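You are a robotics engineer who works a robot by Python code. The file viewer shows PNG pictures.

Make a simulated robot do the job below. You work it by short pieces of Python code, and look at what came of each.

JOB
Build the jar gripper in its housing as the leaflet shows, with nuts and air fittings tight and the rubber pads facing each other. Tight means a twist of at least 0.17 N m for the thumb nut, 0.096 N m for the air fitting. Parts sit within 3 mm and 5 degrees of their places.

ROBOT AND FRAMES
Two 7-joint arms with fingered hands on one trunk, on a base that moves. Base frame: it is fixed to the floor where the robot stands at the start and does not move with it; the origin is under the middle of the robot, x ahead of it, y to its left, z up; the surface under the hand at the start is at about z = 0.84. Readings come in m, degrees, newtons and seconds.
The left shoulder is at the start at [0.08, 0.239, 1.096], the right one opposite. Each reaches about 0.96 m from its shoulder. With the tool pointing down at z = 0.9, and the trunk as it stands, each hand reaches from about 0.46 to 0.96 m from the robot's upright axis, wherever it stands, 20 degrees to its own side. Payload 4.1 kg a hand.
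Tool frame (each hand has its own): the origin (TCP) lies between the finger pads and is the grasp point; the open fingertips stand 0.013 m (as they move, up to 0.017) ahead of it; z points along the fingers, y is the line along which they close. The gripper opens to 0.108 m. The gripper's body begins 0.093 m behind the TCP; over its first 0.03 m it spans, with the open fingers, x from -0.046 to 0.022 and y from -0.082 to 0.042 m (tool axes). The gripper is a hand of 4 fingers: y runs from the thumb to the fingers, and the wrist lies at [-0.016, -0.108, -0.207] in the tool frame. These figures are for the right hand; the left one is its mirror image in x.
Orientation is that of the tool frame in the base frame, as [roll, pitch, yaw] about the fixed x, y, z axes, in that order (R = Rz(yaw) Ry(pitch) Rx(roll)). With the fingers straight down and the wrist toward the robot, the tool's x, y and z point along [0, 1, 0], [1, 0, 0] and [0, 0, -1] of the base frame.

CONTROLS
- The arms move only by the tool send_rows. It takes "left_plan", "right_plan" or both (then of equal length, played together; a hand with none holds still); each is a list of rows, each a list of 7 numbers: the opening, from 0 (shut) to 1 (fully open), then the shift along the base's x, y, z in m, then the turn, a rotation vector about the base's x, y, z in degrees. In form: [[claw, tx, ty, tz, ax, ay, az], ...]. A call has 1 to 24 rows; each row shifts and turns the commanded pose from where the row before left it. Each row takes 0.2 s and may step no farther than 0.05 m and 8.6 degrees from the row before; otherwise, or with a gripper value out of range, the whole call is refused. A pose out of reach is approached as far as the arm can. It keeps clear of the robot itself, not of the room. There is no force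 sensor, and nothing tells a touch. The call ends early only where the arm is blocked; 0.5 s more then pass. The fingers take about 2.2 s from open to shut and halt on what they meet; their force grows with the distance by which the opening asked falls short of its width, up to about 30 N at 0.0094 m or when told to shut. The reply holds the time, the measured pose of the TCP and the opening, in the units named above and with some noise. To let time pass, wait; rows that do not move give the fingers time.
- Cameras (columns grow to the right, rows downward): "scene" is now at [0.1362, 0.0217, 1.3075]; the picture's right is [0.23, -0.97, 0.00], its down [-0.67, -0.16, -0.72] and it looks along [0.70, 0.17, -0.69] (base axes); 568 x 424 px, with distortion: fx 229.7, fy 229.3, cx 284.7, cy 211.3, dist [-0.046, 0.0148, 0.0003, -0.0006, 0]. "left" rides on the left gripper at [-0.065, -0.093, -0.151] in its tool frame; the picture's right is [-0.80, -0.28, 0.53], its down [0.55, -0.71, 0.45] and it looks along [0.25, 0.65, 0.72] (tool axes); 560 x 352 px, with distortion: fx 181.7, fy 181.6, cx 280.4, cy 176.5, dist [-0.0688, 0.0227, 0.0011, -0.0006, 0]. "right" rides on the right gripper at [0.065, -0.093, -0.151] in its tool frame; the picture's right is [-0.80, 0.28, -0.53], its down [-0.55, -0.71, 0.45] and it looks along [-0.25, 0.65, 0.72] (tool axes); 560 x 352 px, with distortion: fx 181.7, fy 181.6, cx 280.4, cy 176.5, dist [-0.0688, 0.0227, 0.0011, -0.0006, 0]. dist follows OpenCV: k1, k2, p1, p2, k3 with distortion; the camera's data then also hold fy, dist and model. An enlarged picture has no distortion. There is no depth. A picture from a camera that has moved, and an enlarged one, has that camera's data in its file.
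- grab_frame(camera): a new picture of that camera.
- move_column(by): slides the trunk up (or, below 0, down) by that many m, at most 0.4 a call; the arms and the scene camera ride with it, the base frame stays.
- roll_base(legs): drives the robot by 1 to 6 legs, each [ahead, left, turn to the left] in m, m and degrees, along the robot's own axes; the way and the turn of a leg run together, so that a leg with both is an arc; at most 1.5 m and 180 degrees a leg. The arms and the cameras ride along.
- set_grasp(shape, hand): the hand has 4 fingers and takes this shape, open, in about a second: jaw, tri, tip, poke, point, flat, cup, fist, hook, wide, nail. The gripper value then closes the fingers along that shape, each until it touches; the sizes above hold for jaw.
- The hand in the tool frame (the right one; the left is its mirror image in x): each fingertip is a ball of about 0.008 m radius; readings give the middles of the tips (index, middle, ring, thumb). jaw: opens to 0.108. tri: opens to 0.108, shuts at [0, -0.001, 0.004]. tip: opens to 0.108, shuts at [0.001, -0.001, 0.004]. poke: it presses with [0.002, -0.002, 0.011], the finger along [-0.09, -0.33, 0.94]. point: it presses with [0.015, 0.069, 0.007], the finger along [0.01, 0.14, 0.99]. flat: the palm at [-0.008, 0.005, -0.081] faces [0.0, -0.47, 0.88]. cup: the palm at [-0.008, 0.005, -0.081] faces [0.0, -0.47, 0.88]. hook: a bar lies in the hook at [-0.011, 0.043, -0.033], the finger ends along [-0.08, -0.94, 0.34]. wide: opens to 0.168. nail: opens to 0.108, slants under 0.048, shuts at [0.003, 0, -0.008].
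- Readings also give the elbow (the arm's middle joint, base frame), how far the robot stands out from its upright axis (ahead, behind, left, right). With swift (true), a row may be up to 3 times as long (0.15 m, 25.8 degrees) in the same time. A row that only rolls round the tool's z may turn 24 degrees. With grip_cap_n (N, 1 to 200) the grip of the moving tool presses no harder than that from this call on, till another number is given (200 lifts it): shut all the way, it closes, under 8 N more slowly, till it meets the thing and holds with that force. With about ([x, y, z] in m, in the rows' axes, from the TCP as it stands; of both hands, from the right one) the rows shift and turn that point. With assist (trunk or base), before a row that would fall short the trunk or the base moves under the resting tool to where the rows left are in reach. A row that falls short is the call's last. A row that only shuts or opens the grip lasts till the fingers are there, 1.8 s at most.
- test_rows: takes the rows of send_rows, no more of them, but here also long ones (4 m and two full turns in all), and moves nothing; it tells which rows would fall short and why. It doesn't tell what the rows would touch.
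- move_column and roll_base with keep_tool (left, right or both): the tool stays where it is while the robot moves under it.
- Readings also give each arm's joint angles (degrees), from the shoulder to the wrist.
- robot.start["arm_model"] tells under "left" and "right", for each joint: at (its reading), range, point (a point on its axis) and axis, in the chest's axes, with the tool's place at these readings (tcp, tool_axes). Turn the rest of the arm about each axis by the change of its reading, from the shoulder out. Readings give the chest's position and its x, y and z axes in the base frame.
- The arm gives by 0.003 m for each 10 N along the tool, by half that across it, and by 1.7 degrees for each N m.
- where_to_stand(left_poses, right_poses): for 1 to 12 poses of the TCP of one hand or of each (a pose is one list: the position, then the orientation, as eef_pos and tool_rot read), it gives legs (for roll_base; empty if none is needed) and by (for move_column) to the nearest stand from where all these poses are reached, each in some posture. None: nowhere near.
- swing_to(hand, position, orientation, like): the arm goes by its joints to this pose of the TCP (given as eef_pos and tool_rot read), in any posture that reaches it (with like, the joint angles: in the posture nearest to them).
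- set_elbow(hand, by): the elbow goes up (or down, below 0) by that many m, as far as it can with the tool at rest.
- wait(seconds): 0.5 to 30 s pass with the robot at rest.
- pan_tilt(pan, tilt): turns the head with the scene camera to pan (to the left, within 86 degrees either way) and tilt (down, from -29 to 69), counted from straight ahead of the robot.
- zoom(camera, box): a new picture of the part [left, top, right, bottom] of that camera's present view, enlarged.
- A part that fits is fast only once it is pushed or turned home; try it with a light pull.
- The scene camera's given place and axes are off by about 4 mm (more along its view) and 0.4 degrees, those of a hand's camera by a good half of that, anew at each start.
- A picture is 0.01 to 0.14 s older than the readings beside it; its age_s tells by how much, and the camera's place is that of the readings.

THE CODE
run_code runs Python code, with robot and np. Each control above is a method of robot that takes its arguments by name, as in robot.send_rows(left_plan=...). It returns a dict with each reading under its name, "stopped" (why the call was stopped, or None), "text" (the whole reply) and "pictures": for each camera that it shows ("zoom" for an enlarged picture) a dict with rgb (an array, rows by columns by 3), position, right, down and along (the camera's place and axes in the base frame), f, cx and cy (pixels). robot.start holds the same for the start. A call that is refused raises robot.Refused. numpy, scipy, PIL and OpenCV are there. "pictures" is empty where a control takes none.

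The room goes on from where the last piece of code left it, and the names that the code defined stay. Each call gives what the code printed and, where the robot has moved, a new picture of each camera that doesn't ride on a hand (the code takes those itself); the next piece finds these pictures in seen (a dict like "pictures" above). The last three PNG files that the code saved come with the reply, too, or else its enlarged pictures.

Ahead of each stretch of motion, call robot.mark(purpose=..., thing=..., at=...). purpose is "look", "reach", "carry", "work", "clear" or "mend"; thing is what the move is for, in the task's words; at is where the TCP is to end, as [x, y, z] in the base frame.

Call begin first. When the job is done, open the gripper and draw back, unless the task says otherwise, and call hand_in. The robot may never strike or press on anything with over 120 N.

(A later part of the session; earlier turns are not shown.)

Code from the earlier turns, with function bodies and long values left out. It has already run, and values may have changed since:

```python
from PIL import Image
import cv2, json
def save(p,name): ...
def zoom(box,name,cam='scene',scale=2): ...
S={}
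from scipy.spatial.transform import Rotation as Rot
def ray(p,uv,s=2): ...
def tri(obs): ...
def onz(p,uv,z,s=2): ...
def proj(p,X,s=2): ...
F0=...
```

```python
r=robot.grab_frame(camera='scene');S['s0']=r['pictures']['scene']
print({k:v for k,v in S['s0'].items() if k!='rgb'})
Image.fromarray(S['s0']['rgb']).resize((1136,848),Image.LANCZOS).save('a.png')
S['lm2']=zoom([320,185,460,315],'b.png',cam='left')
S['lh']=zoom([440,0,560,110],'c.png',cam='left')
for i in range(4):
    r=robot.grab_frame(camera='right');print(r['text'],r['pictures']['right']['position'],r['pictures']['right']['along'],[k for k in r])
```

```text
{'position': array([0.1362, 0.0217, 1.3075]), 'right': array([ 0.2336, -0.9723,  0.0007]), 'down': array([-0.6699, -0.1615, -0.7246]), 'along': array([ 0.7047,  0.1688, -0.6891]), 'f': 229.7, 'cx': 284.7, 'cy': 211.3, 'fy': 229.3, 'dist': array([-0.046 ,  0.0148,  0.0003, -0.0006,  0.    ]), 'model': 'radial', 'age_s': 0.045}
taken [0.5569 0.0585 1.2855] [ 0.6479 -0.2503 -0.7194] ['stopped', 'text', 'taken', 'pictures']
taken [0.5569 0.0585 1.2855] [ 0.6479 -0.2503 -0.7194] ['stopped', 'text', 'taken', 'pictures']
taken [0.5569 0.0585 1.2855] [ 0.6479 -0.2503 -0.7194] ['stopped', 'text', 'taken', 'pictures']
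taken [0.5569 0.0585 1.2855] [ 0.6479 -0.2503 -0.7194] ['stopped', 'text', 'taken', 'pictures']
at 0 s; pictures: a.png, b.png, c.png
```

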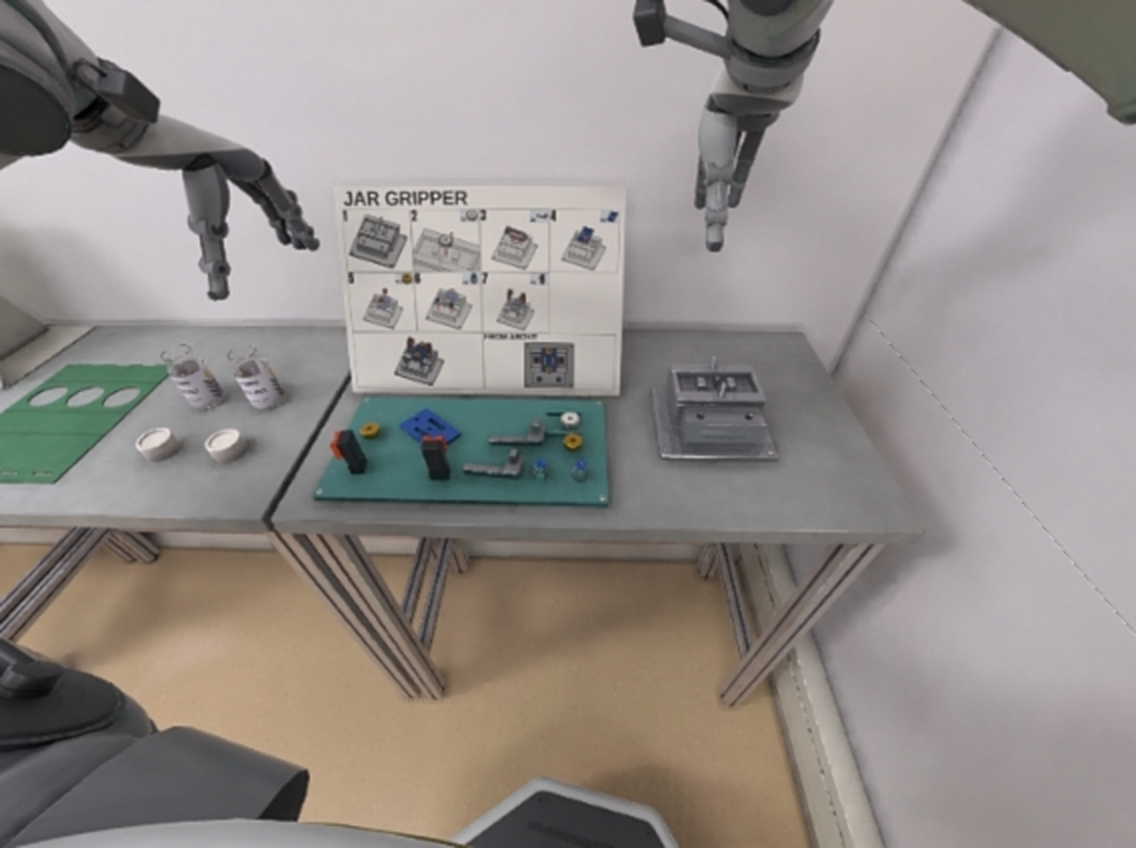

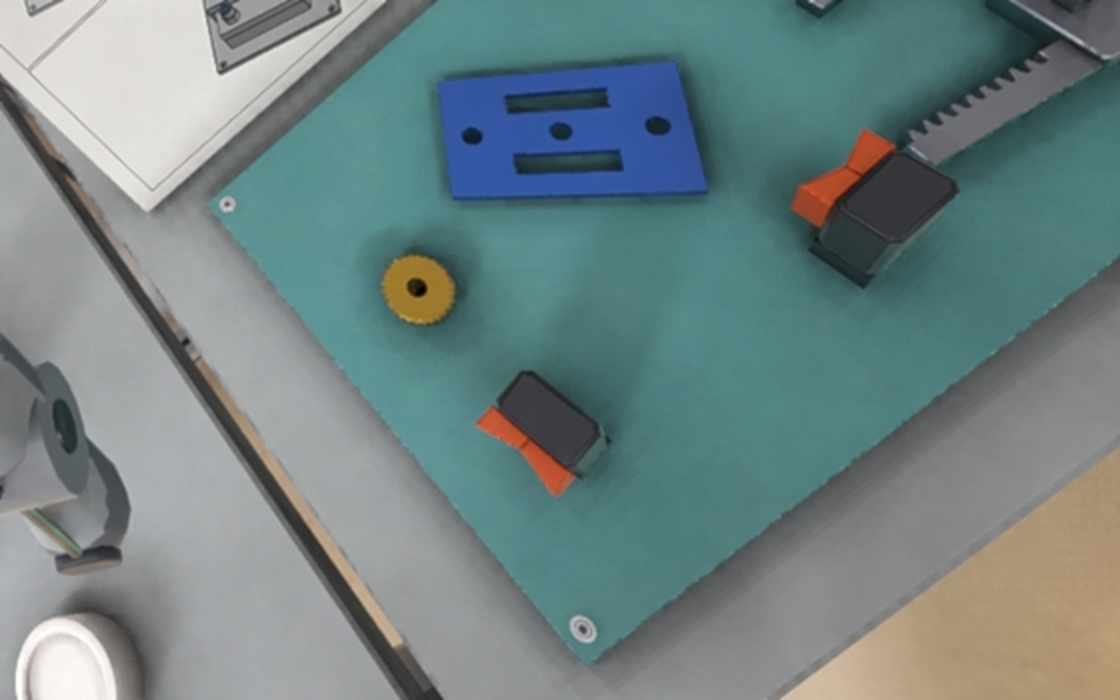

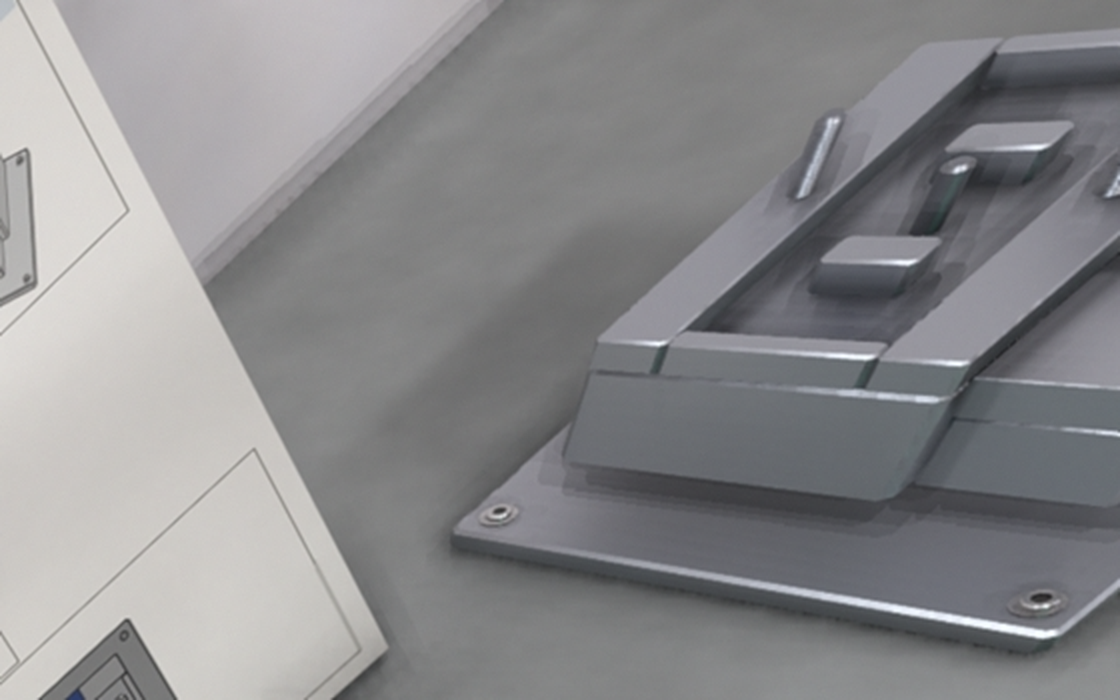

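```python
from scipy.optimize import least_squares
def tag(k,cam,grp): S[k]['cam']=cam;S[k]['grp']=grp
for k in ('m1','m2','h','s0'): tag(k,'scene','s0')
for k in ('rh','rm','right0'): tag(k,'right','r0')
for k in ('lm','lm2','lh','left0'): tag(k,'left','l0')
OBS={k:list(v) for k,v in F0.items()}
def add(name,*o): OBS.setdefault(name,[]).extend(o)
add('matFR',('rh',(87,109)))
add('hFL',('lh',(499,511)));add('hNL',('lh',(1041,598)));add('pin',('lh',(960,163)));add('studF',('lh',(833,117)))
add('matFL',('m1',(451,128)),('lm2',(227,204)));add('matNL',('m1',(140,719)),('lm2',(582,628)))
add('nut2',('m1',(470,311)),('lm2',(417,288)))
add('covH1',('m1',(779,251)),('lm2',(472,135)));add('covH0',('m1',(861,312)),('lm2',(561,130)))
add('covA',('m1',(840,181)),('lm2',(439,81)));add('covB',('m1',(666,290)),('lm2',(453,198)));add('covC',('m1',(1062,341)),('lm2',(676,62)))
add('leafBL',('m1',(363,77)),('lm2',(148,210)))
add('leafBR',('rh',(230,66)),('lh',(387,649)))
CAL={c:np.zeros(6) for c in ('scene','left','right')}
GC={}
def corr(p,cal=None,gc=None):
    cal=CAL[p['cam']] if cal is None else cal
    gc=GC.get(p['grp'],np.zeros(6)) if gc is None else gc
    R=np.array([p['right'],p['down'],p['along']],float).T
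    U,_,Vt=np.linalg.svd(R);R=U@Vt
    c=cal+gc
    R2=R@Rot.from_rotvec(c[3:]).as_matrix()
    q=dict(p);q['position']=np.array(p['position'])+R@c[:3];q['right'],q['down'],q['along']=R2.T
    return q
LEVEL=[['matFR','matNR','matFL','matNL'],['hFL','hNL','hNR'],['holeL','holeR'],['nut1','nut2'],['fitL','fitR'],['covH1','covH0','covA','covB','covC']]
PT={}
def BA(verbose=True,sg=(0.0002,0.0005),extra=None):
    names=[k for k in OBS if len({S[c]['grp'] for c,_ in OBS[k]})>1]
    grps=sorted({S[c]['grp'] for k in names for c,_ in OBS[k]})
    cams=['scene','left','right']
    X0=np.array([tri([(corr(S[c]),uv) for c,uv in OBS[k]])[0] for k in names])
    pics=sorted({c for k in names for c,_ in OBS[k]})
    def unpack(x):
        cal={c:x[6*i:6*i+6] for i,c in enumerate(cams)}
        gc={g:x[18+6*i:24+6*i] for i,g in enumerate(grps)}
        X=dict(zip(names,x[18+6*len(grps):].reshape(-1,3)))
        return cal,gc,X
    def res(x,detail=False):
        cal,gc,X=unpack(x);Q={c:corr(S[c],cal[S[c]['cam']],gc[S[c]['grp']]) for c in pics}
        r=[];D=[]
        for k in names:
            for c,uv in OBS[k]:
                e=(proj(Q[c],X[k])-uv);r.extend(e/1.2);D.append((k,c,e))
        if detail: return D
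        for c in cams:
            s=1 if c=='scene' else 0.6
            r.extend(cal[c][:3]/(np.array([0.003,0.003,0.005])*s));r.extend(cal[c][3:]/(np.radians(0.35)*s))
        for g in grps: r.extend(gc[g][:3]/sg[0]);r.extend(gc[g][3:]/sg[1])
        for L in LEVEL:
            z=np.array([X[k][2] for k in L if k in X])
            if len(z)>1:r.extend((z-z.mean())/0.0002)
        if extra: r.extend(extra(X))
        return np.array(r)
    x0=np.concatenate([np.concatenate([CAL[c] for c in cams])]+[GC.get(g,np.zeros(6)) for g in grps]+[X0.ravel()])
    s=least_squares(res,x0,loss='soft_l1',x_scale=1e-3,f_scale=2)
    cal,gc,X=unpack(s.x);CAL.update(cal);GC.update(gc);PT.update(X)
    C=np.linalg.inv(s.jac.T@s.jac);sd=np.sqrt(np.diag(C))
    if verbose:
        for i,c in enumerate(cams):print(c,1000*cal[c][:3],np.degrees(cal[c][3:]),'sd',(1000*sd[6*i:6*i+3]).round(1))
        sdx=sd[18+6*len(grps):].reshape(-1,3)
        for k,e in zip(names,sdx):print(k,X[k],(1000*e).round(1))
        print('big',[(k,c,e.round(1)) for k,c,e in res(s.x,True) if np.linalg.norm(e)>2.5])
        print('grp',{g:(np.round(1000*np.linalg.norm(gc[g][:3]),2),np.round(np.degrees(np.linalg.norm(gc[g][3:])),3)) for g in grps})
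BA()
s0=corr(S['s0'])
print('table corners',[onz(s0,uv,0.843) for uv in [(921,532),(803,330),(272,522)]])
print('wall floor',[onz(s0,uv,0.0) for uv in [(812,845),(780,700)]], [onz(s0,uv,0.1) for uv in [(885,845),(820,640)]])
print('leaf top',tri([(s0,(626,186)),(corr(S['right0']),(494,187))]))
```

```text
scene [ 0.2946  1.9383 -2.0247] [-0.2012  0.0138  0.0322] sd [1.9 2.1 2.6]
left [-0.6946 -1.4754 -0.6966] [ 0.2409 -0.1404  0.0475] sd [1.6 1.6 2.1]
right [-1.0153  0.3746  0.6242] [-0.076   0.0185 -0.3408] sd [1.7 1.4 2.1]
matFR [0.6495 0.0984 0.8508] [2.6 1.7 3.7]
matNR [0.4775 0.0614 0.8508] [1.9 1.8 3.7]
gear [0.5979 0.131  0.8599] [2.3 1.6 3.6]
nut1 [0.5505 0.1158 0.8663] [2.1 1.6 3.6]
fitL [0.4932 0.1443 0.8741] [1.9 1.5 3.5]
fitR [0.5038 0.0957 0.8741] [1.9 1.6 3.5]
hFL [0.7007 0.0166 0.8501] [2.9 2.1 3.8]
hNL [ 0.5767 -0.0102  0.8501] [2.2 2.1 3.7]
hNR [ 0.6069 -0.1489  0.8501] [2.5 3.  3.7]
holeL [ 0.6037 -0.0445  0.896 ] [2.3 2.3 3.4]
holeR [ 0.6172 -0.107   0.896 ] [2.4 2.7 3.4]
pin [ 0.6705 -0.0624  0.9139] [2.7 2.5 3.4]
studN [ 0.6421 -0.0688  0.9274] [2.5 2.5 3.2]
studF [ 0.6997 -0.0559  0.9277] [2.8 2.4 3.3]
railFL [0.6968 0.0035 0.906 ] [2.9 2.1 3.4]
railFR [ 0.7226 -0.1129  0.9058] [3.1 2.8 3.5]
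railNL [ 0.6198 -0.0129  0.9055] [2.4 2.2 3.4]
matFL [0.5744 0.4458 0.8508] [2.4 2.4 3.7]
matNL [0.4026 0.4087 0.8508] [1.9 2.2 3.7]
nut2 [0.5064 0.3946 0.8663] [2.1 2.1 3.6]
covH1 [0.5486 0.346  0.856 ] [2.2 1.9 3.7]
covH0 [0.5348 0.3193 0.8561] [2.1 1.7 3.7]
covA [0.5737 0.3434 0.856 ] [2.3 1.9 3.7]
covB [0.5314 0.3649 0.8559] [2.1 1.9 3.7]
covC [0.537 0.273 0.856] [2.1 1.6 3.7]
leafBL [0.5913 0.4816 0.846 ] [2.7 2.8 4. ]
leafBR [0.6807 0.0724 0.8447] [2.7 1.9 3.8]
big []
grp {'l0': (np.float64(0.02), np.float64(0.005)), 'r0': (np.float64(0.01), np.float64(0.005)), 's0': (np.float64(0.01), np.float64(0.001))}
table corners [array([ 0.5201, -0.3189,  0.843 ]), array([ 0.9558, -0.2352,  0.843 ]), array([0.3525, 0.4437, 0.843 ])]
wall floor [array([ 0.3132, -0.4695,  0.    ]), array([ 0.589 , -0.4242,  0.    ])] [array([ 0.3322, -0.573 ,  0.1   ]), array([ 0.7224, -0.5029,  0.1   ])]
leaf top (array([0.8197, 0.1041, 1.1089]), [np.float64(0.4), np.float64(0.4)])
at 0 s; pictures: none, as the robot has not moved
```

```python
from PIL import ImageDraw, ImageFont
try: FONT=ImageFont.truetype('DejaVuSans.ttf',13)
except: FONT=ImageFont.load_default()
def projN(p,X):
    v=X-p['position'];z=v@p['along'];x=v@p['right']/z;y=v@p['down']/z
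    if p.get('dist') is not None:
        k1,k2,p1,p2,k3=p['dist'];r2=x*x+y*y;f=1+k1*r2+k2*r2*r2
        x,y=x*f+2*p1*x*y+p2*(r2+2*x*x),y*f+p1*(r2+2*y*y)+2*p2*x*y
    return np.stack([p['cx']+p['f']*x,p['cy']+p.get('fy',p['f'])*y],-1)
def frame(ang):
    a=np.radians(ang);return np.array([np.sin(a),-np.cos(a),0]),np.array([np.cos(a),np.sin(a),0])
def ortho(p,c,z,ang,ur,vr,ppm=8,grid=10,gain=1.0):
    # u to the right, v away; mm
    eu,ev=frame(ang)
    us=np.arange(ur[0],ur[1],1/ppm);vs=np.arange(vr[1],vr[0],-1/ppm)
    U,V=np.meshgrid(us,vs)
    X=np.array([c[0],c[1],z])+U[...,None]*eu/1000+V[...,None]*ev/1000
    m=projN(p,X).astype(np.float32)
    im=cv2.remap(np.ascontiguousarray(p['rgb']),m[...,0],m[...,1],cv2.INTER_CUBIC)
    im=np.clip(im.astype(float)*gain,0,255).astype(np.uint8)
    im=Image.fromarray(im);d=ImageDraw.Draw(im,'RGBA')
    if grid:
        for u in np.arange(np.ceil(ur[0]/grid)*grid,ur[1],grid):
            x=(u-ur[0])*ppm;d.line([x,0,x,im.height],fill=(255,255,0,110 if u==0 else 50));d.text((x+2,2),'%g'%u,fill=(255,255,0,255),font=FONT)
        for v in np.arange(np.ceil(vr[0]/grid)*grid,vr[1],grid):
            y=(vr[1]-v)*ppm;d.line([0,y,im.width,y],fill=(255,255,0,110 if v==0 else 50));d.text((2,y+1),'%g'%v,fill=(255,255,0,255),font=FONT)
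    return im
def stack(ims,name,horiz=True):
    if horiz:
        W=sum(i.width for i in ims);H=max(i.height for i in ims);o=Image.new('RGB',(W,H));x=0
        for i in ims:o.paste(i,(x,0));x+=i.width
    else:
        H=sum(i.height for i in ims);W=max(i.width for i in ims);o=Image.new('RGB',(W,H));y=0
        for i in ims:o.paste(i,(0,y));y+=i.height
    if name:o.save(name)
    return o
d=PT['hFL']-PT['hNL'];print(np.degrees(np.arctan2(d[1],d[0])),np.linalg.norm(d))
d=PT['hNL']-PT['hNR'];print(np.degrees(np.arctan2(d[1],d[0]))-90,np.linalg.norm(d))
d=PT['matNL']-PT['matNR'];print(np.degrees(np.arctan2(d[1],d[0]))-90,np.linalg.norm(d))
ANG=12.2
ortho(corr(S['h']),PT['pin'],0.9058,ANG,(-70,70),(-50,50),gain=1.3).save('a.png')
ortho(corr(S['rh']),PT['pin'],0.9058,ANG,(-70,70),(-50,50),gain=1.5).save('b.png')
```

```text
12.192945745721314 0.126843483122664
12.250273336806345 0.14191418526874044
12.171758719968665 0.3552856483568339
at 0 s; pictures: a.png, b.png
```

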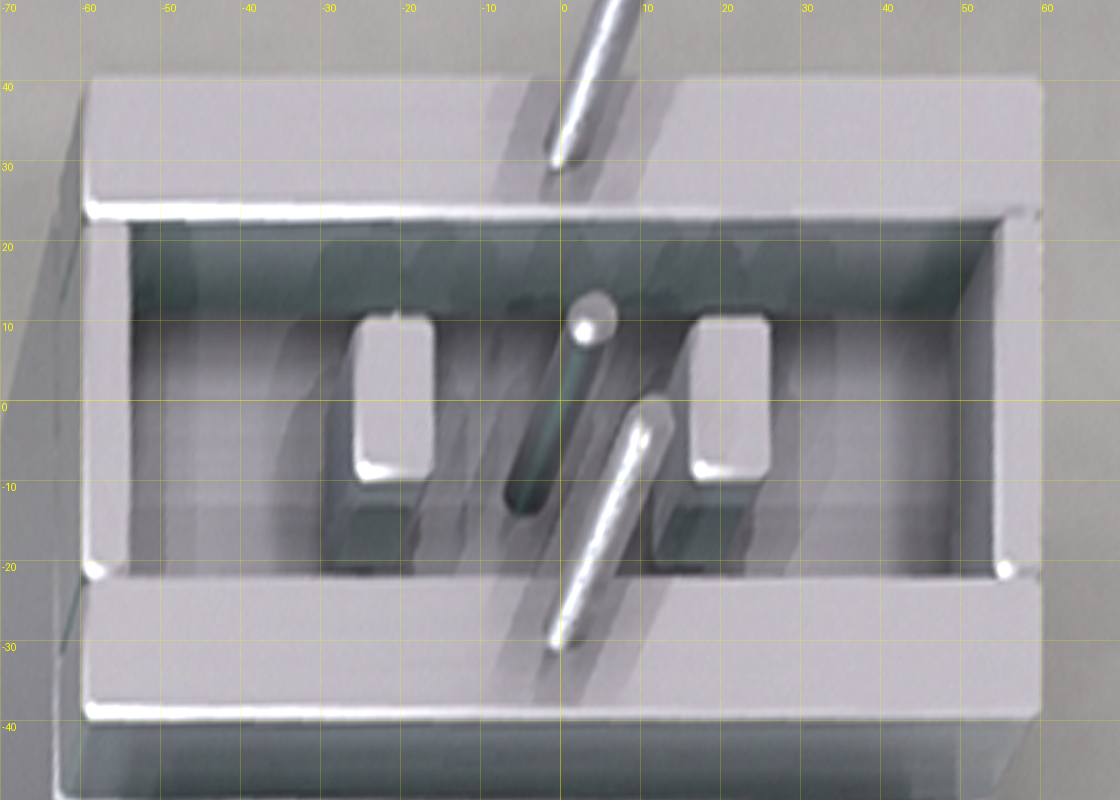

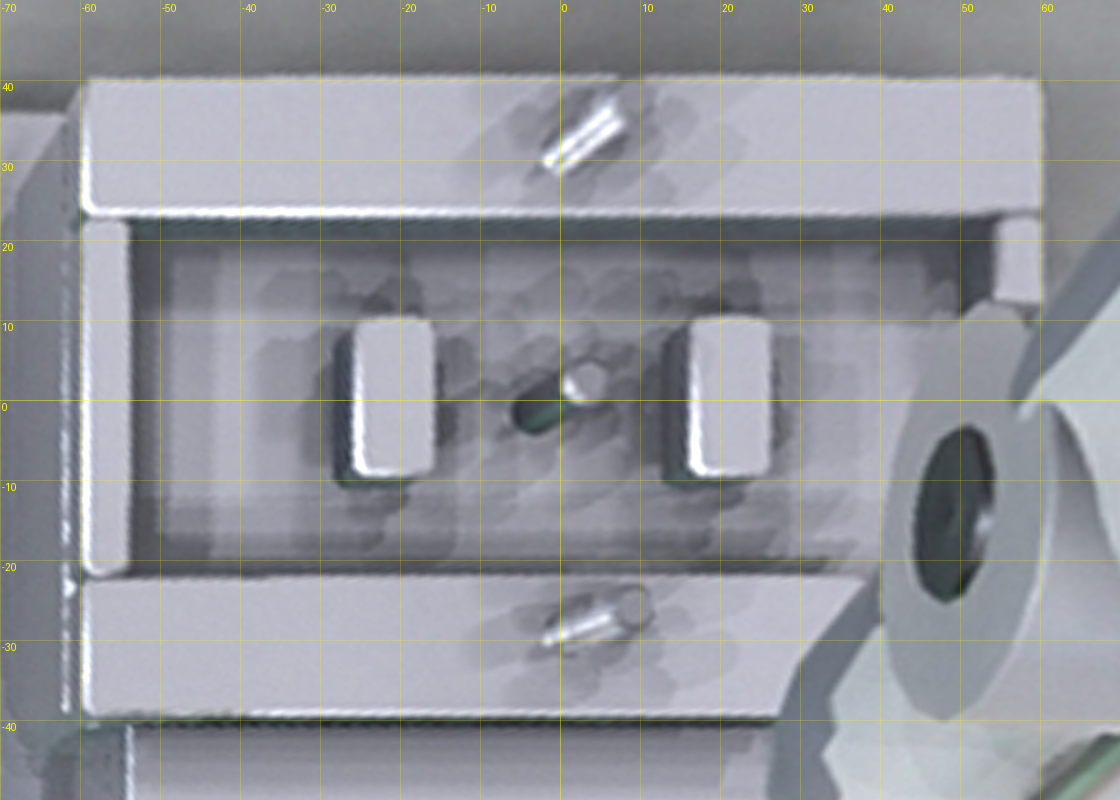

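```python
add('tenA_FL',('m2',(599,247)),('rm',(428,194)),('lm',(376,306)))
for k,o in {
 'A ten FR':[('m2',(636,247)),('rm',(454,199)),('lm',(408,283))],
 'A ten NR':[('m2',(631,288)),('rm',(424,241)),('lm',(461,306))],
 'A ten NL':[('m2',(593,288)),('rm',(396,236)),('lm',(430,330))],
 'A head NL':[('m2',(561,386)),('rm',(348,288)),('lm',(466,388))],
 'A head NR':[('m2',(657,389)),('rm',(426,299)),('lm',(522,343))],
 'A bar tipN':[('m2',(311,389)),('rm',(122,245)),('lm',(304,514))],
 'B ten FR':[('m2',(494,446)),('rm',(192,394)),('lm',(588,451))],
 'B head NL':[('m2',(405,595)),('rm',(47,497)),('lm',(644,577))],
 'B head NR':[('m2',(501,602)),('rm',(135,515)),('lm',(719,531))],
 'rib':[('m2',(683,203)),('rm',(563,116)),('lm',(285,250))],
 'fing1 pad':[('m1',(211,421)),('lm2',(558,494))],
 'fing1 pad2':[('m1',(242,334)),('lm2',(476,424))],
 'fing2 pad':[('m1',(826,362)),('lm2',(799,186))],
 'fing2 pad2':[('m1',(949,359)),('lm2',(866,129))],
 'fing1 top':[('m1',(354,322)),('lm2',(528,371))],
 'fing2 top':[('m1',(926,440)),('lm2',(956,186))],
 }.items(): print(k,*tri([(corr(S[c]),uv) for c,uv in o]))
OBS.pop('tenA_FL')
print('mat z',onz(corr(S['m2']),(1049,135),0.85),tri([(corr(S['m2']),(1049,135)),(corr(S['rm']),(842,93)),(corr(S['lm']),(381,49))]))
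ortho(corr(S['rm']),PT['gear'],0.8599,ANG,(-120,30),(-70,30),ppm=7,gain=1.3).save('a.png')
ortho(corr(S['m2']),PT['gear'],0.8599,ANG,(-130,30),(-115,30),ppm=7,gain=1.2).save('b.png')
ortho(corr(S['lm2']),PT['covH0'],0.856,ANG,(-90,70),(-110,50),ppm=6,gain=1.2).save('c.png')
```

```text
A ten FR [0.5691 0.1677 0.8774] [np.float64(0.5), np.float64(0.5), np.float64(0.4)]
A ten NR [0.5562 0.1651 0.8775] [np.float64(0.7), np.float64(0.4), np.float64(0.9)]
A ten NL [0.5552 0.1733 0.8756] [np.float64(1.3), np.float64(0.5), np.float64(1.2)]
A head NL [0.5392 0.1753 0.8632] [np.float64(0.3), np.float64(0.5), np.float64(0.4)]
A head NR [0.5435 0.1562 0.8623] [np.float64(0.4), np.float64(0.4), np.float64(0.4)]
A bar tipN [0.53   0.2281 0.8597] [np.float64(0.5), np.float64(0.5), np.float64(0.7)]
B ten FR [0.5071 0.1788 0.8776] [np.float64(0.2), np.float64(0.3), np.float64(0.2)]
B head NL [0.4786 0.1888 0.8627] [np.float64(0.4), np.float64(0.5), np.float64(0.3)]
B head NR [0.4805 0.1699 0.8635] [np.float64(0.5), np.float64(0.5), np.float64(0.1)]
rib [0.6061 0.1682 0.857 ] [np.float64(0.4), np.float64(0.8), np.float64(0.8)]
fing1 pad [0.4326 0.3898 0.9089] [np.float64(0.2), np.float64(0.2)]
fing1 pad2 [0.4558 0.3993 0.9073] [np.float64(0.0), np.float64(0.0)]
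fing2 pad [0.4755 0.286  0.907 ] [np.float64(0.1), np.float64(0.1)]
fing2 pad2 [0.4809 0.2629 0.908 ] [np.float64(0.1), np.float64(0.1)]
fing1 top [0.462  0.3779 0.9097] [np.float64(0.2), np.float64(0.2)]
fing2 top [0.4598 0.258  0.9082] [np.float64(0.3), np.float64(0.3)]
mat z [0.6568 0.0929 0.85  ] (array([0.6573, 0.0934, 0.8496]), [np.float64(0.4), np.float64(1.0), np.float64(0.8)])
at 0 s; pictures: a.png, b.png, c.png
```

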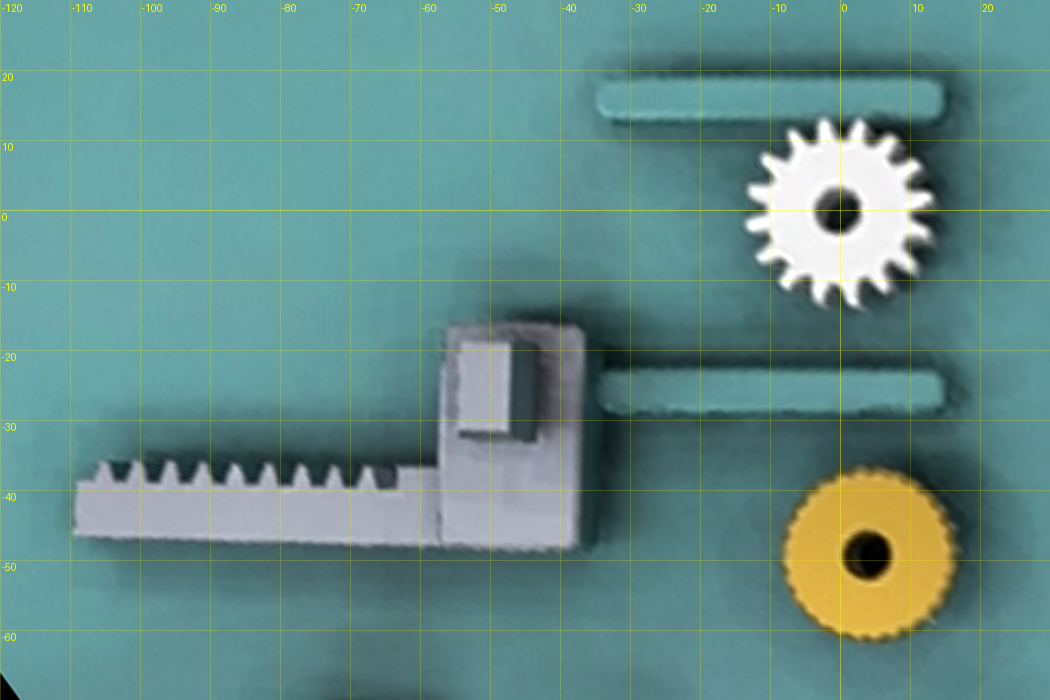

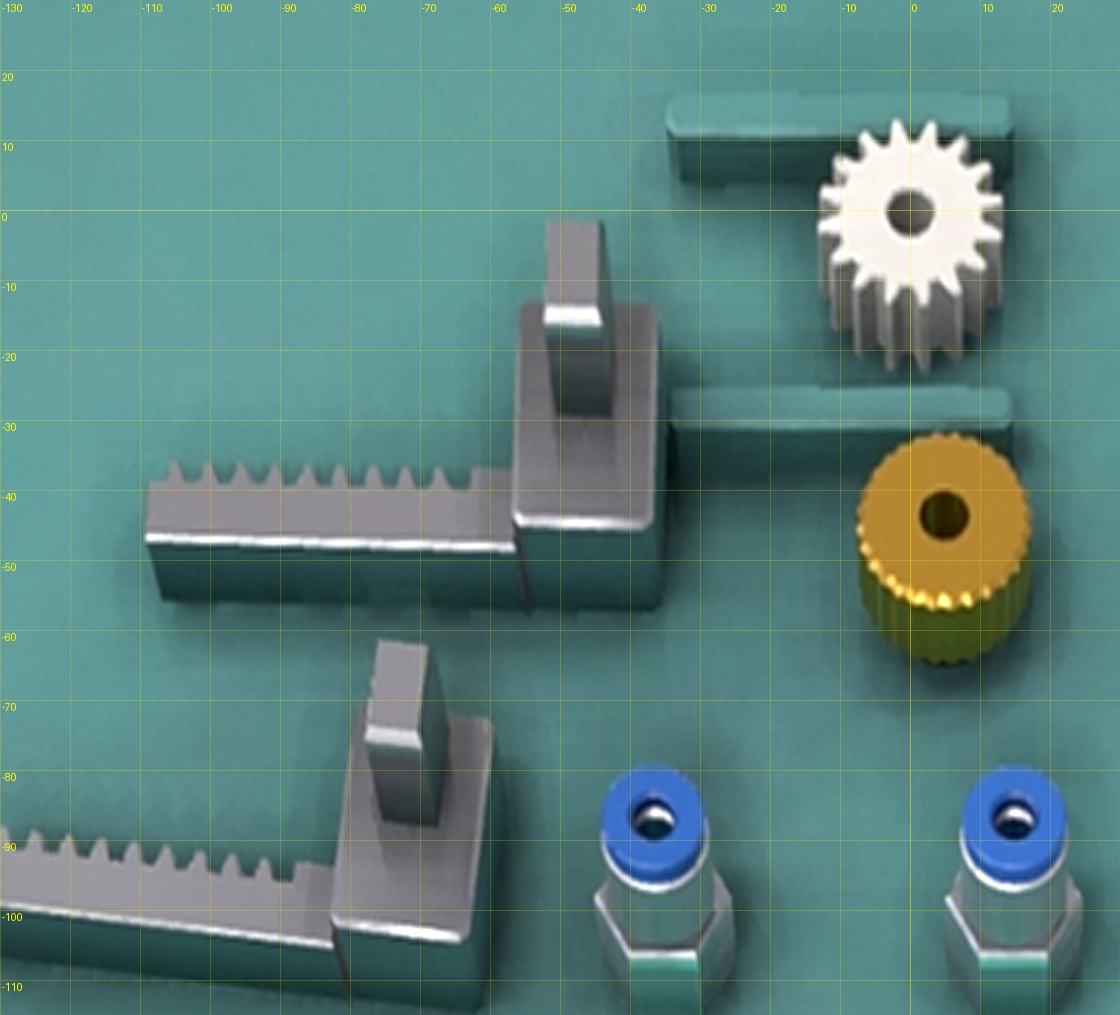

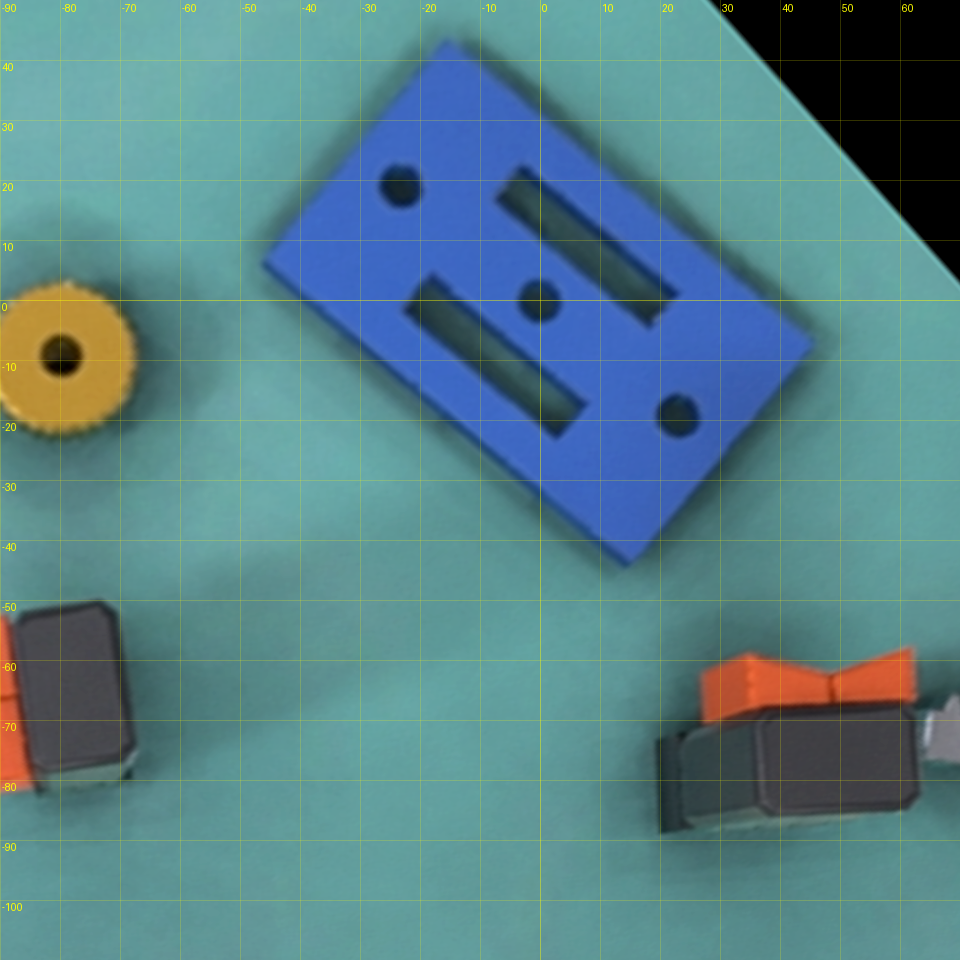

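```python
ST=dict(robot.start)
def Rpsi(psi):
    a=np.radians(psi);y=np.array([np.cos(a),np.sin(a),0]);z=np.array([0,0,-1.]);return np.array([np.cross(y,z),y,z]).T
def Rof(rpy): return Rot.from_euler('xyz',rpy,degrees=True).as_matrix()
def pose(h,st=None):
    st=st or ST
    return np.array(st[h+'_eef_pos'],float),Rof(st[h+'_tool_rot'])
def row(g,p0,R0,p1,R1):
    return [float(g)]+list(map(float,p1-p0))+list(map(float,Rot.from_matrix(R1@R0.T).as_rotvec(degrees=True)))
for h in ('right','left'):
  for sgn in (1,-1):
    p0,R0=pose(h)
    tgt=np.array([0.67,-0.062,0.93])
    rows=[row(1,p0,R0,tgt,Rpsi(0))]+[[1,0,0,0,0,0,15*sgn]]*16
    if h=='left': continue
    r=robot.test_rows(**{h+'_plan':rows});print(h,sgn,r['text']);
print(r.keys())
```

```text
right 1 right hand would fall short: row 5, 6, 7, 8, 9, 10, 11, 12, 13, 14, 15, 16 (row 5: joint 7 at its end (1 is at the shoulder); short by 0.0 m and 16.0 degrees; another posture of the arm reaches the last pose; with assist the robot looks for a place from which the rows are in reach)
right fingertips at the last pose, as now bent (base frame): [[0.645, -0.12, 0.927], [0.628, -0.112, 0.927], [0.613, -0.103, 0.931], [0.692, -0.007, 0.929]]
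right -1 every row is in reach
right fingertips at the last pose, as now bent (base frame): [[0.63, -0.015, 0.927], [0.645, -0.004, 0.927], [0.661, 0.005, 0.931], [0.705, -0.112, 0.929]]
dict_keys(['stopped', 'text', 'every row is in reach', 'right fingertips at the last pose, as now bent (base frame)', 'pictures'])
at 0 s; pictures: scene
```

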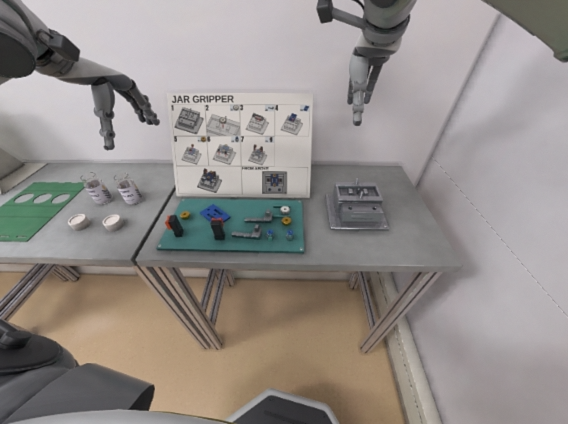

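```python
AM=robot.start['arm_model']
def FK(h,q,st=None,dz=0):
    st=st or ST
    m=AM[h];R=np.eye(3);t=np.zeros(3);pts=[];ax=[]
    for i in range(7):
        p=np.array(m['point'][i]);a=np.array(m['axis'][i]);a=a/np.linalg.norm(a)
        pts.append(R@p+t);ax.append(R@a)
        Ri=Rot.from_rotvec(a*np.radians(q[i]-m['at'][i])).as_matrix()
        t=t+R@(p-Ri@p);R=R@Ri
    C=np.array(st['chest axes']).T;c=np.array(st['chest position'])+[0,0,dz]
    T=np.array(m['tool_axes']).T
    return c+C@(R@np.array(m['tcp'])+t),C@R@T,np.array([c+C@p for p in pts]),np.array([C@a for a in ax])
def IK(h,p,R,q0,st=None,dz=0,it=60):
    q=np.array(q0,float);rg=np.array(AM[h]['range'])
    for _ in range(it):
        P,Rr,pts,ax=FK(h,q,st,dz)
        e=np.concatenate([p-P,0.3*Rot.from_matrix(R@Rr.T).as_rotvec()])
        if np.linalg.norm(e)<2e-4:break
        J=np.concatenate([np.cross(ax,P-pts),0.3*ax],1).T
        dq=J.T@np.linalg.solve(J@J.T+1e-4*np.eye(6),e)
        dq*=min(1,0.3/np.abs(dq).max())
        q=np.clip(q+np.degrees(dq),rg[:,0],rg[:,1])
    return q,np.linalg.norm(e),pts
print(FK('right',ST['right_joint angles'])[:3])
for sgn in (1,-1):
  q=np.array(ST['right_joint angles'])
  for psi in range(0,sgn*301,sgn*20):
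    q,e,pts=IK('right',np.array([0.67,-0.062,0.93]),Rpsi(psi),q)
    print(psi,q.round(0),round(e,4),'elb',pts[3].round(2),'wr',pts[5].round(2))
    if e>0.01:break
print('flip')
q=np.array([90,40,-56,82,70,-96,60.])
for psi in list(range(0,301,20)):
    q,e,pts=IK('right',np.array([0.67,-0.062,0.93]),Rpsi(psi),q)
    print(psi,q.round(0),round(e,4),'elb',pts[3].round(2),'wr',pts[5].round(2))
```

```text
(array([ 0.6459, -0.0081,  1.1365]), array([[-0.0008,  1.    ,  0.0032],
       [ 1.    ,  0.0007,  0.0008],
       [ 0.0008,  0.0032, -1.    ]]), array([[ 0.0702, -0.1648,  1.0937],
       [ 0.0915, -0.2308,  1.1185],
       [ 0.1952, -0.2678,  1.151 ],
       [ 0.4439, -0.3258,  1.2385],
       [ 0.5065, -0.2496,  1.2877],
       [ 0.5371, -0.0246,  1.3431],
       [ 0.5703, -0.0246,  1.2993]]))
0 [  82.   45.  -62.   93. -122.   82. -115.] 0.0 elb [ 0.44 -0.39  1.12] wr [ 0.56 -0.08  1.14]
20 [  79.   48.  -61.   92. -114.   70. -138.] 0.0 elb [ 0.43 -0.41  1.11] wr [ 0.57 -0.11  1.14]
40 [  76.   49.  -59.   87. -101.   63. -166.] 0.0 elb [ 0.42 -0.42  1.1 ] wr [ 0.6  -0.14  1.14]
60 [  72.   46.  -53.   79.  -90.   66. -172.] 0.1283 elb [ 0.43 -0.41  1.07] wr [ 0.63 -0.16  1.14]
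0 [  82.   45.  -62.   93. -122.   82. -115.] 0.0 elb [ 0.44 -0.39  1.12] wr [ 0.56 -0.08  1.14]
-20 [  84.   40.  -64.   91. -125.   95.  -97.] 0.0 elb [ 0.46 -0.36  1.13] wr [ 0.56 -0.04  1.14]
-40 [  86.   35.  -64.   85. -126.  107.  -81.] 0.0002 elb [ 0.47 -0.32  1.13] wr [ 0.58 -0.01  1.14]
-60 [  89.   30.  -66.   75. -123.  115.  -66.] 0.0002 elb [ 0.47 -0.28  1.13] wr [0.6  0.02 1.14]
-80 [  95.   26.  -78.   63. -108.  115.  -50.] 0.0002 elb [ 0.47 -0.25  1.17] wr [0.64 0.04 1.14]
-100 [100.  22. -90.  51. -92. 115. -37.] 0.0002 elb [ 0.47 -0.21  1.18] wr [0.67 0.05 1.14]
-120 [ 103.   18. -104.   38.  -73.  115.  -27.] 0.0009 elb [ 0.47 -0.18  1.19] wr [0.71 0.04 1.14]
-140 [ 104.   13. -124.   28.  -47.  115.  -17.] 0.0069 elb [ 0.46 -0.16  1.18] wr [0.74 0.02 1.14]
-160 [ 104.   11. -144.   22.  -20.  115.   -4.] 0.0144 elb [ 0.47 -0.16  1.17] wr [ 0.77 -0.01  1.14]
flip
0 [ 74.  43. -64. 112.  49. -90.  81.] 0.0 elb [ 0.44 -0.39  1.07] wr [ 0.56 -0.08  1.14]
20 [ 73.  47. -63. 113.  54. -77.  61.] 0.0 elb [ 0.43 -0.42  1.07] wr [ 0.57 -0.11  1.14]
40 [ 73.  49. -62. 110.  66. -66.  38.] 0.0 elb [ 0.42 -0.43  1.08] wr [ 0.6  -0.14  1.14]
60 [ 74.  50. -60. 104.  83. -61.   9.] 0.0 elb [ 0.42 -0.43  1.09] wr [ 0.63 -0.16  1.14]
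80 [ 76.  47. -58.  95.  99. -65. -20.] 0.0 elb [ 0.43 -0.42  1.09] wr [ 0.67 -0.17  1.14]
100 [ 77.  42. -55.  84. 110. -76. -45.] 0.0 elb [ 0.44 -0.38  1.09] wr [ 0.7  -0.17  1.14]
120 [ 80.  36. -54.  72. 116. -90. -66.] 0.0 elb [ 0.46 -0.34  1.1 ] wr [ 0.74 -0.15  1.14]
140 [  83.   30.  -54.   61.  117. -104.  -86.] 0.0 elb [ 0.47 -0.3   1.1 ] wr [ 0.76 -0.12  1.14]
160 [  87.   23.  -58.   50.  116. -115. -106.] 0.0002 elb [ 0.48 -0.25  1.12] wr [ 0.78 -0.08  1.14]
180 [  98.   19.  -85.   41.  131. -115. -134.] 0.0037 elb [ 0.47 -0.19  1.17] wr [ 0.78 -0.05  1.14]
200 [ 104.   15. -101.   41.  135. -115. -156.] 0.0037 elb [ 0.46 -0.16  1.19] wr [ 0.77 -0.01  1.14]
220 [ 106.   16. -103.   51.  127. -114. -170.] 0.0 elb [ 0.46 -0.16  1.2 ] wr [0.74 0.02 1.14]
240 [ 100.   21.  -89.   64.  108. -115. -172.] 0.0386 elb [ 0.47 -0.2   1.18] wr [0.71 0.04 1.14]
260 [  98.   24.  -86.   77.   96. -115. -172.] 0.0999 elb [ 0.47 -0.23  1.18] wr [0.67 0.05 1.14]
280 [ 101.   29.  -91.   89.   90. -109. -172.] 0.1681 elb [ 0.47 -0.26  1.2 ] wr [0.63 0.04 1.14]
300 [ 113.   33. -107.  100.   90.  -88. -172.] 0.2328 elb [ 0.44 -0.26  1.27] wr [0.6  0.01 1.14]
at 0 s; pictures: none, as the robot has not moved
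```

```python
def plane(p,a,b):
    o,d1=ray(p,a);_,d2=ray(p,b);n=np.cross(d1,d2);return n/np.linalg.norm(n),o
n1,o1=plane(corr(S['s0']),(998,32),(865,315));n2,o2=plane(corr(S['right0']),(872,314),(1115,207))
print(n1,n2)
cor=np.linalg.solve(np.array([n1[:2],n2[:2]]),[n1@(o1-[0,0,1.0]),n2@(o2-[0,0,1.0])]);print('corner',cor)
eu,ev=frame(ANG)
def H(X): d=np.array(X)-PT['pin'];return np.array([d@eu*1000,d@ev*1000,X[2]*1000]).round(1)
print(H([*cor,1.0]),H([0.3132,-0.4695,0]),H([0.589,-0.4242,0]),H([0.9558,-0.2352,0.84]),'elbow',H([0.42,-0.42,1.1]),H(ST['right_elbow']),'robot',H([0,0,0]))
for k in PT: print(k,H(PT[k]))
zoom([85,75,175,160],'a.png');zoom([320,55,400,130],'b.png');zoom([235,140,335,300],'c.png',cam='right')
```

```text
[ 0.3819  0.924  -0.0186] [-0.6723 -0.7403  0.0059]
corner [ 0.9953 -0.3416]
[ 341.5  258.5 1000. ] [ 322.4 -435.3    0. ] [ 336.4 -156.1    0. ] [229.2 242.3 840. ] elbow [ 296.6 -320.4 1100. ] [ 210.4 -277.8 1237.1] robot [-202.7 -642.2    0. ]
matFR [-161.6   13.4  850.8]
matNR [-161.8 -162.5  850.8]
gear [-204.3  -30.1  859.9]
nut1 [-199.6  -79.6  866.3]
fitL [-239.5 -129.6  874.1]
fitR [-189.7 -129.5  874.1]
hFL [-70.8  46.2 850.1]
hNL [-70.8 -80.6 850.1]
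hNR [ 71.1 -80.5 850.1]
holeL [-31.6 -61.5 896. ]
holeR [ 32.4 -61.5 896. ]
pin [  0.    0.  913.9]
studN [  0.2 -29.1 927.4]
studF [ -0.2  29.9 927.7]
railFL [-58.8  39.6 906. ]
railFR [ 60.4  40.2 905.8]
railNL [-59.1 -39.1 905.5]
matFL [-517.    13.5  850.8]
matNL [-517.  -162.3  850.8]
nut2 [-481.4  -63.8  866.3]
covH1 [-424.9  -32.8  856. ]
covH0 [-401.7  -52.   856.1]
covA [-417.1   -8.9  856. ]
covB [-447.1  -45.6  855.9]
covC [-356.   -59.6  856. ]
leafBL [-548.5   37.6  846. ]
leafBR [-129.6   38.5  844.7]
at 0 s; pictures: a.png, b.png, c.png
```

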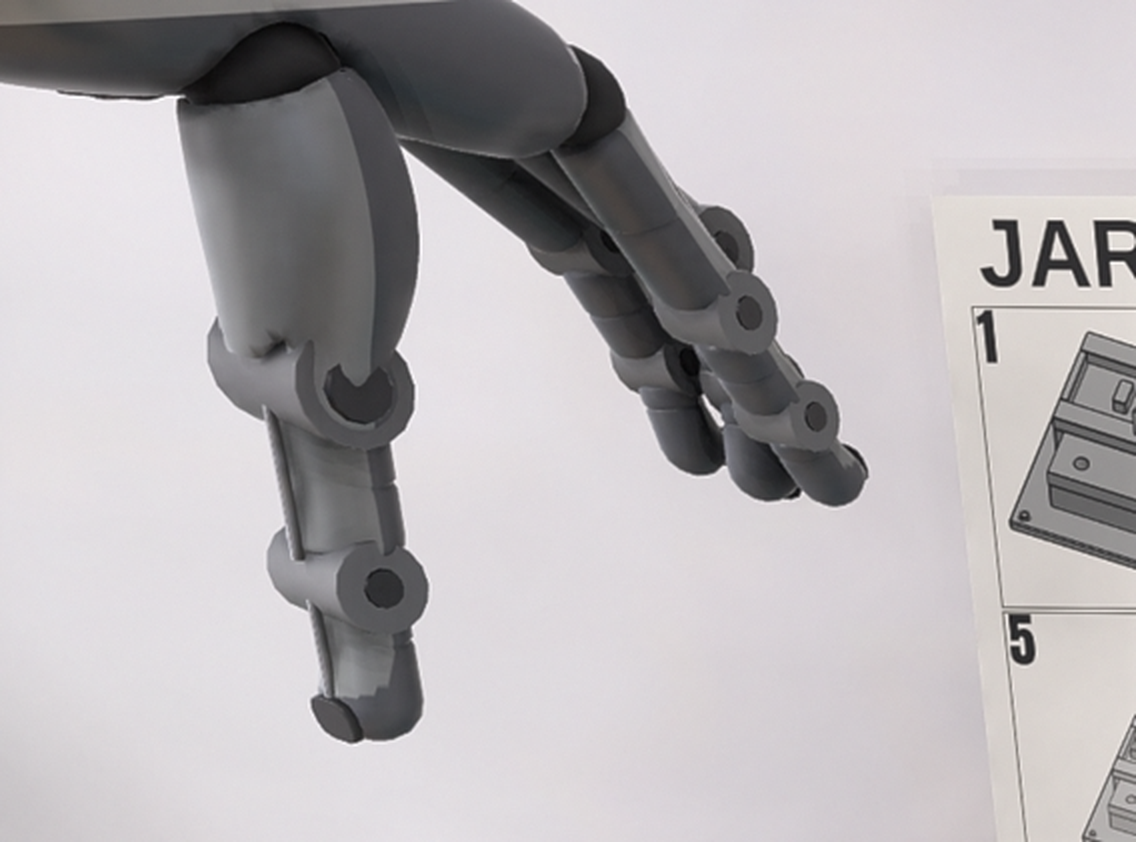

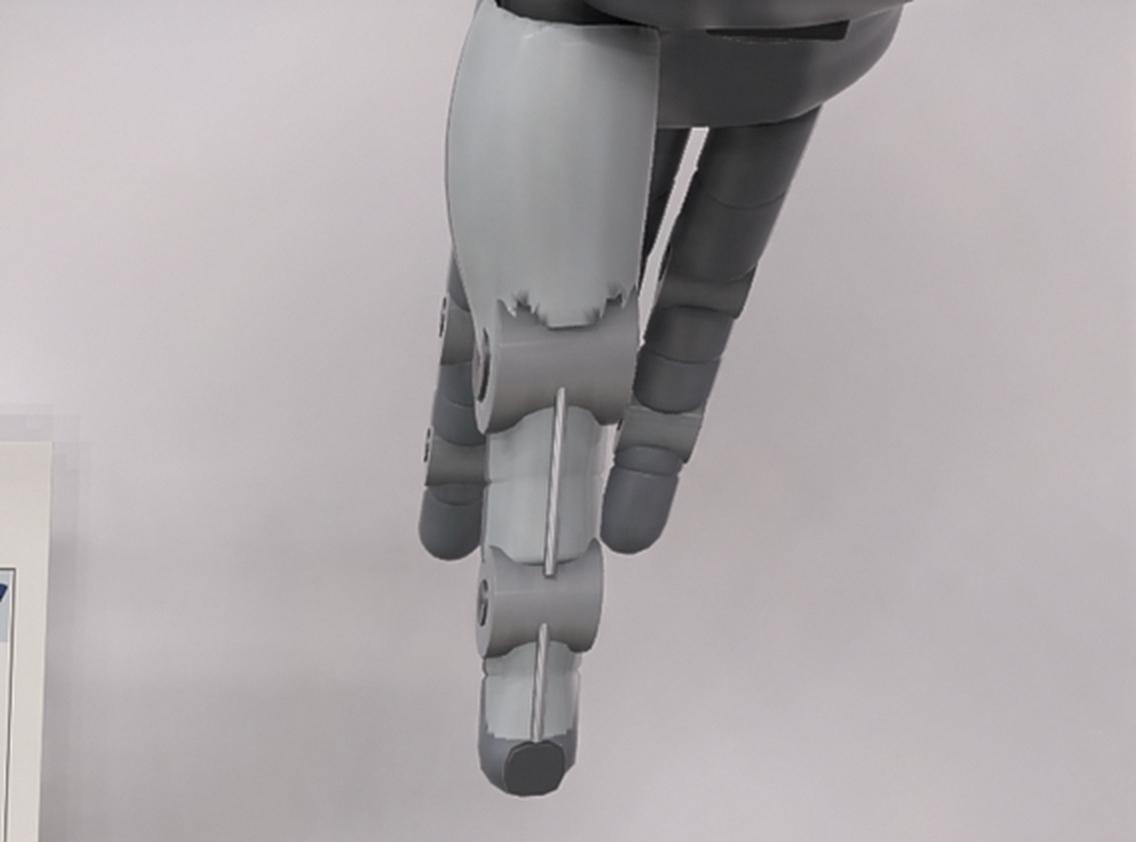

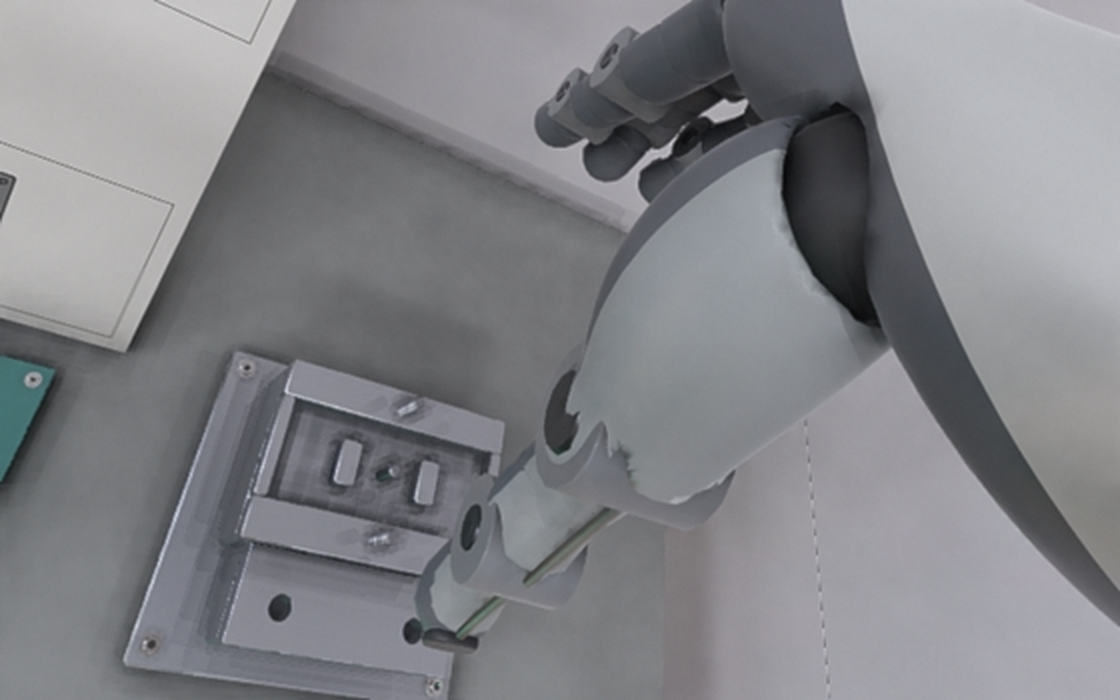

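```python
def B(u,v,z): return np.array([*(PT['pin'][:2]+(u*eu+v*ev)[:2]/1000),z/1000])
def fake(u0,v0,hd,dz=0):
    C=Rot.from_euler('z',hd,degrees=True).as_matrix();c=B(u0,v0,1093.4+dz)
    return {'chest axes':C.T,'chest position':c+C@[0.006,0,0]}
tg={'pin':(0,0,930),'holeR':(32,-61,920),'tenR':(40,0,955),'rackB':(-275,-105,872),'cover':(-402,-52,860),'nut2':(-481,-64,865),'fing1':(-478,-120,905)}
for cand in [(-203,-642,0,0),(-320,-590,12,0),(-320,-590,0,0),(-320,-590,12,80)]:
    st=fake(*cand);print(cand)
    for k,t in tg.items():
        out=[]
        for seq in (range(0,61,15),range(0,-286,-15)):
            q=np.array([82,45,-62,93,-122,82,-115.]);ok=[];mx=-1e9
            for psi in seq:
                q,e,pts=IK('right',B(*t),Rpsi(psi),q,st,it=100)
                if e>0.003:break
                ok.append(psi);mx=max(mx,H(pts[3])[0])
            out.append((ok[-1] if ok else None,mx))
        print('  ',k,out)
print('base front',[H(onz(s0,(540,780),z)) for z in (0.1,0.2,0.3)],'legs',H(onz(s0,(440,697),0)),H(onz(s0,(728,703),0)))
```

```text
(-203, -642, 0, 0)
   pin [(30, np.float64(300.7)), (-135, np.float64(272.4))]
   holeR [(45, np.float64(350.1)), (-285, np.float64(332.2))]
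   tenR [(30, np.float64(320.6)), (-135, np.float64(297.0))]
   rackB [(60, np.float64(142.1)), (-285, np.float64(122.9))]
   cover [(60, np.float64(2.6)), (-30, np.float64(-85.7))]
   nut2 [(None, -1000000000.0), (None, -1000000000.0)]
   fing1 [(60, np.float64(-59.3)), (0, np.float64(-154.5))]
(-320, -590, 12, 0)
   pin [(30, np.float64(267.6)), (-285, np.float64(252.5))]
   holeR [(30, np.float64(285.2)), (-285, np.float64(277.3))]
   tenR [(30, np.float64(275.8)), (-285, np.float64(265.1))]
   rackB [(60, np.float64(146.0)), (-285, np.float64(147.5))]
   cover [(60, np.float64(20.6)), (-285, np.float64(22.9))]
   nut2 [(60, np.float64(-57.7)), (-285, np.float64(-62.2))]
   fing1 [(60, np.float64(-61.2)), (-285, np.float64(-52.2))]
(-320, -590, 0, 0)
   pin [(30, np.float64(260.5)), (-285, np.float64(243.8))]
   holeR [(30, np.float64(290.5)), (-285, np.float64(277.6))]
   tenR [(30, np.float64(271.3)), (-285, np.float64(258.9))]
   rackB [(60, np.float64(141.8)), (-285, np.float64(140.7))]
   cover [(60, np.float64(15.2)), (-285, np.float64(-8.3))]
   nut2 [(60, np.float64(-60.1)), (-60, np.float64(-155.0))]
   fing1 [(60, np.float64(-55.1)), (-285, np.float64(-72.0))]
(-320, -590, 12, 80)
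   pin [(30, np.float64(266.2)), (-285, np.float64(259.1))]
   holeR [(30, np.float64(284.9)), (-285, np.float64(283.3))]
   tenR [(30, np.float64(276.2)), (-285, np.float64(265.8))]
   rackB [(60, np.float64(133.7)), (-285, np.float64(151.3))]
   cover [(60, np.float64(12.6)), (-285, np.float64(26.3))]
   nut2 [(60, np.float64(-62.9)), (-285, np.float64(-48.8))]
   fing1 [(60, np.float64(-63.2)), (-285, np.float64(-40.5))]
base front [array([-260.9, -345.2,  100. ]), array([-255.4, -358.6,  200. ]), array([-250. , -372.1,  300. ])] legs [-534.2 -165.4    0. ] [ 200.9 -164.1    0. ]
at 0 s; pictures: none, as the robot has not moved
```

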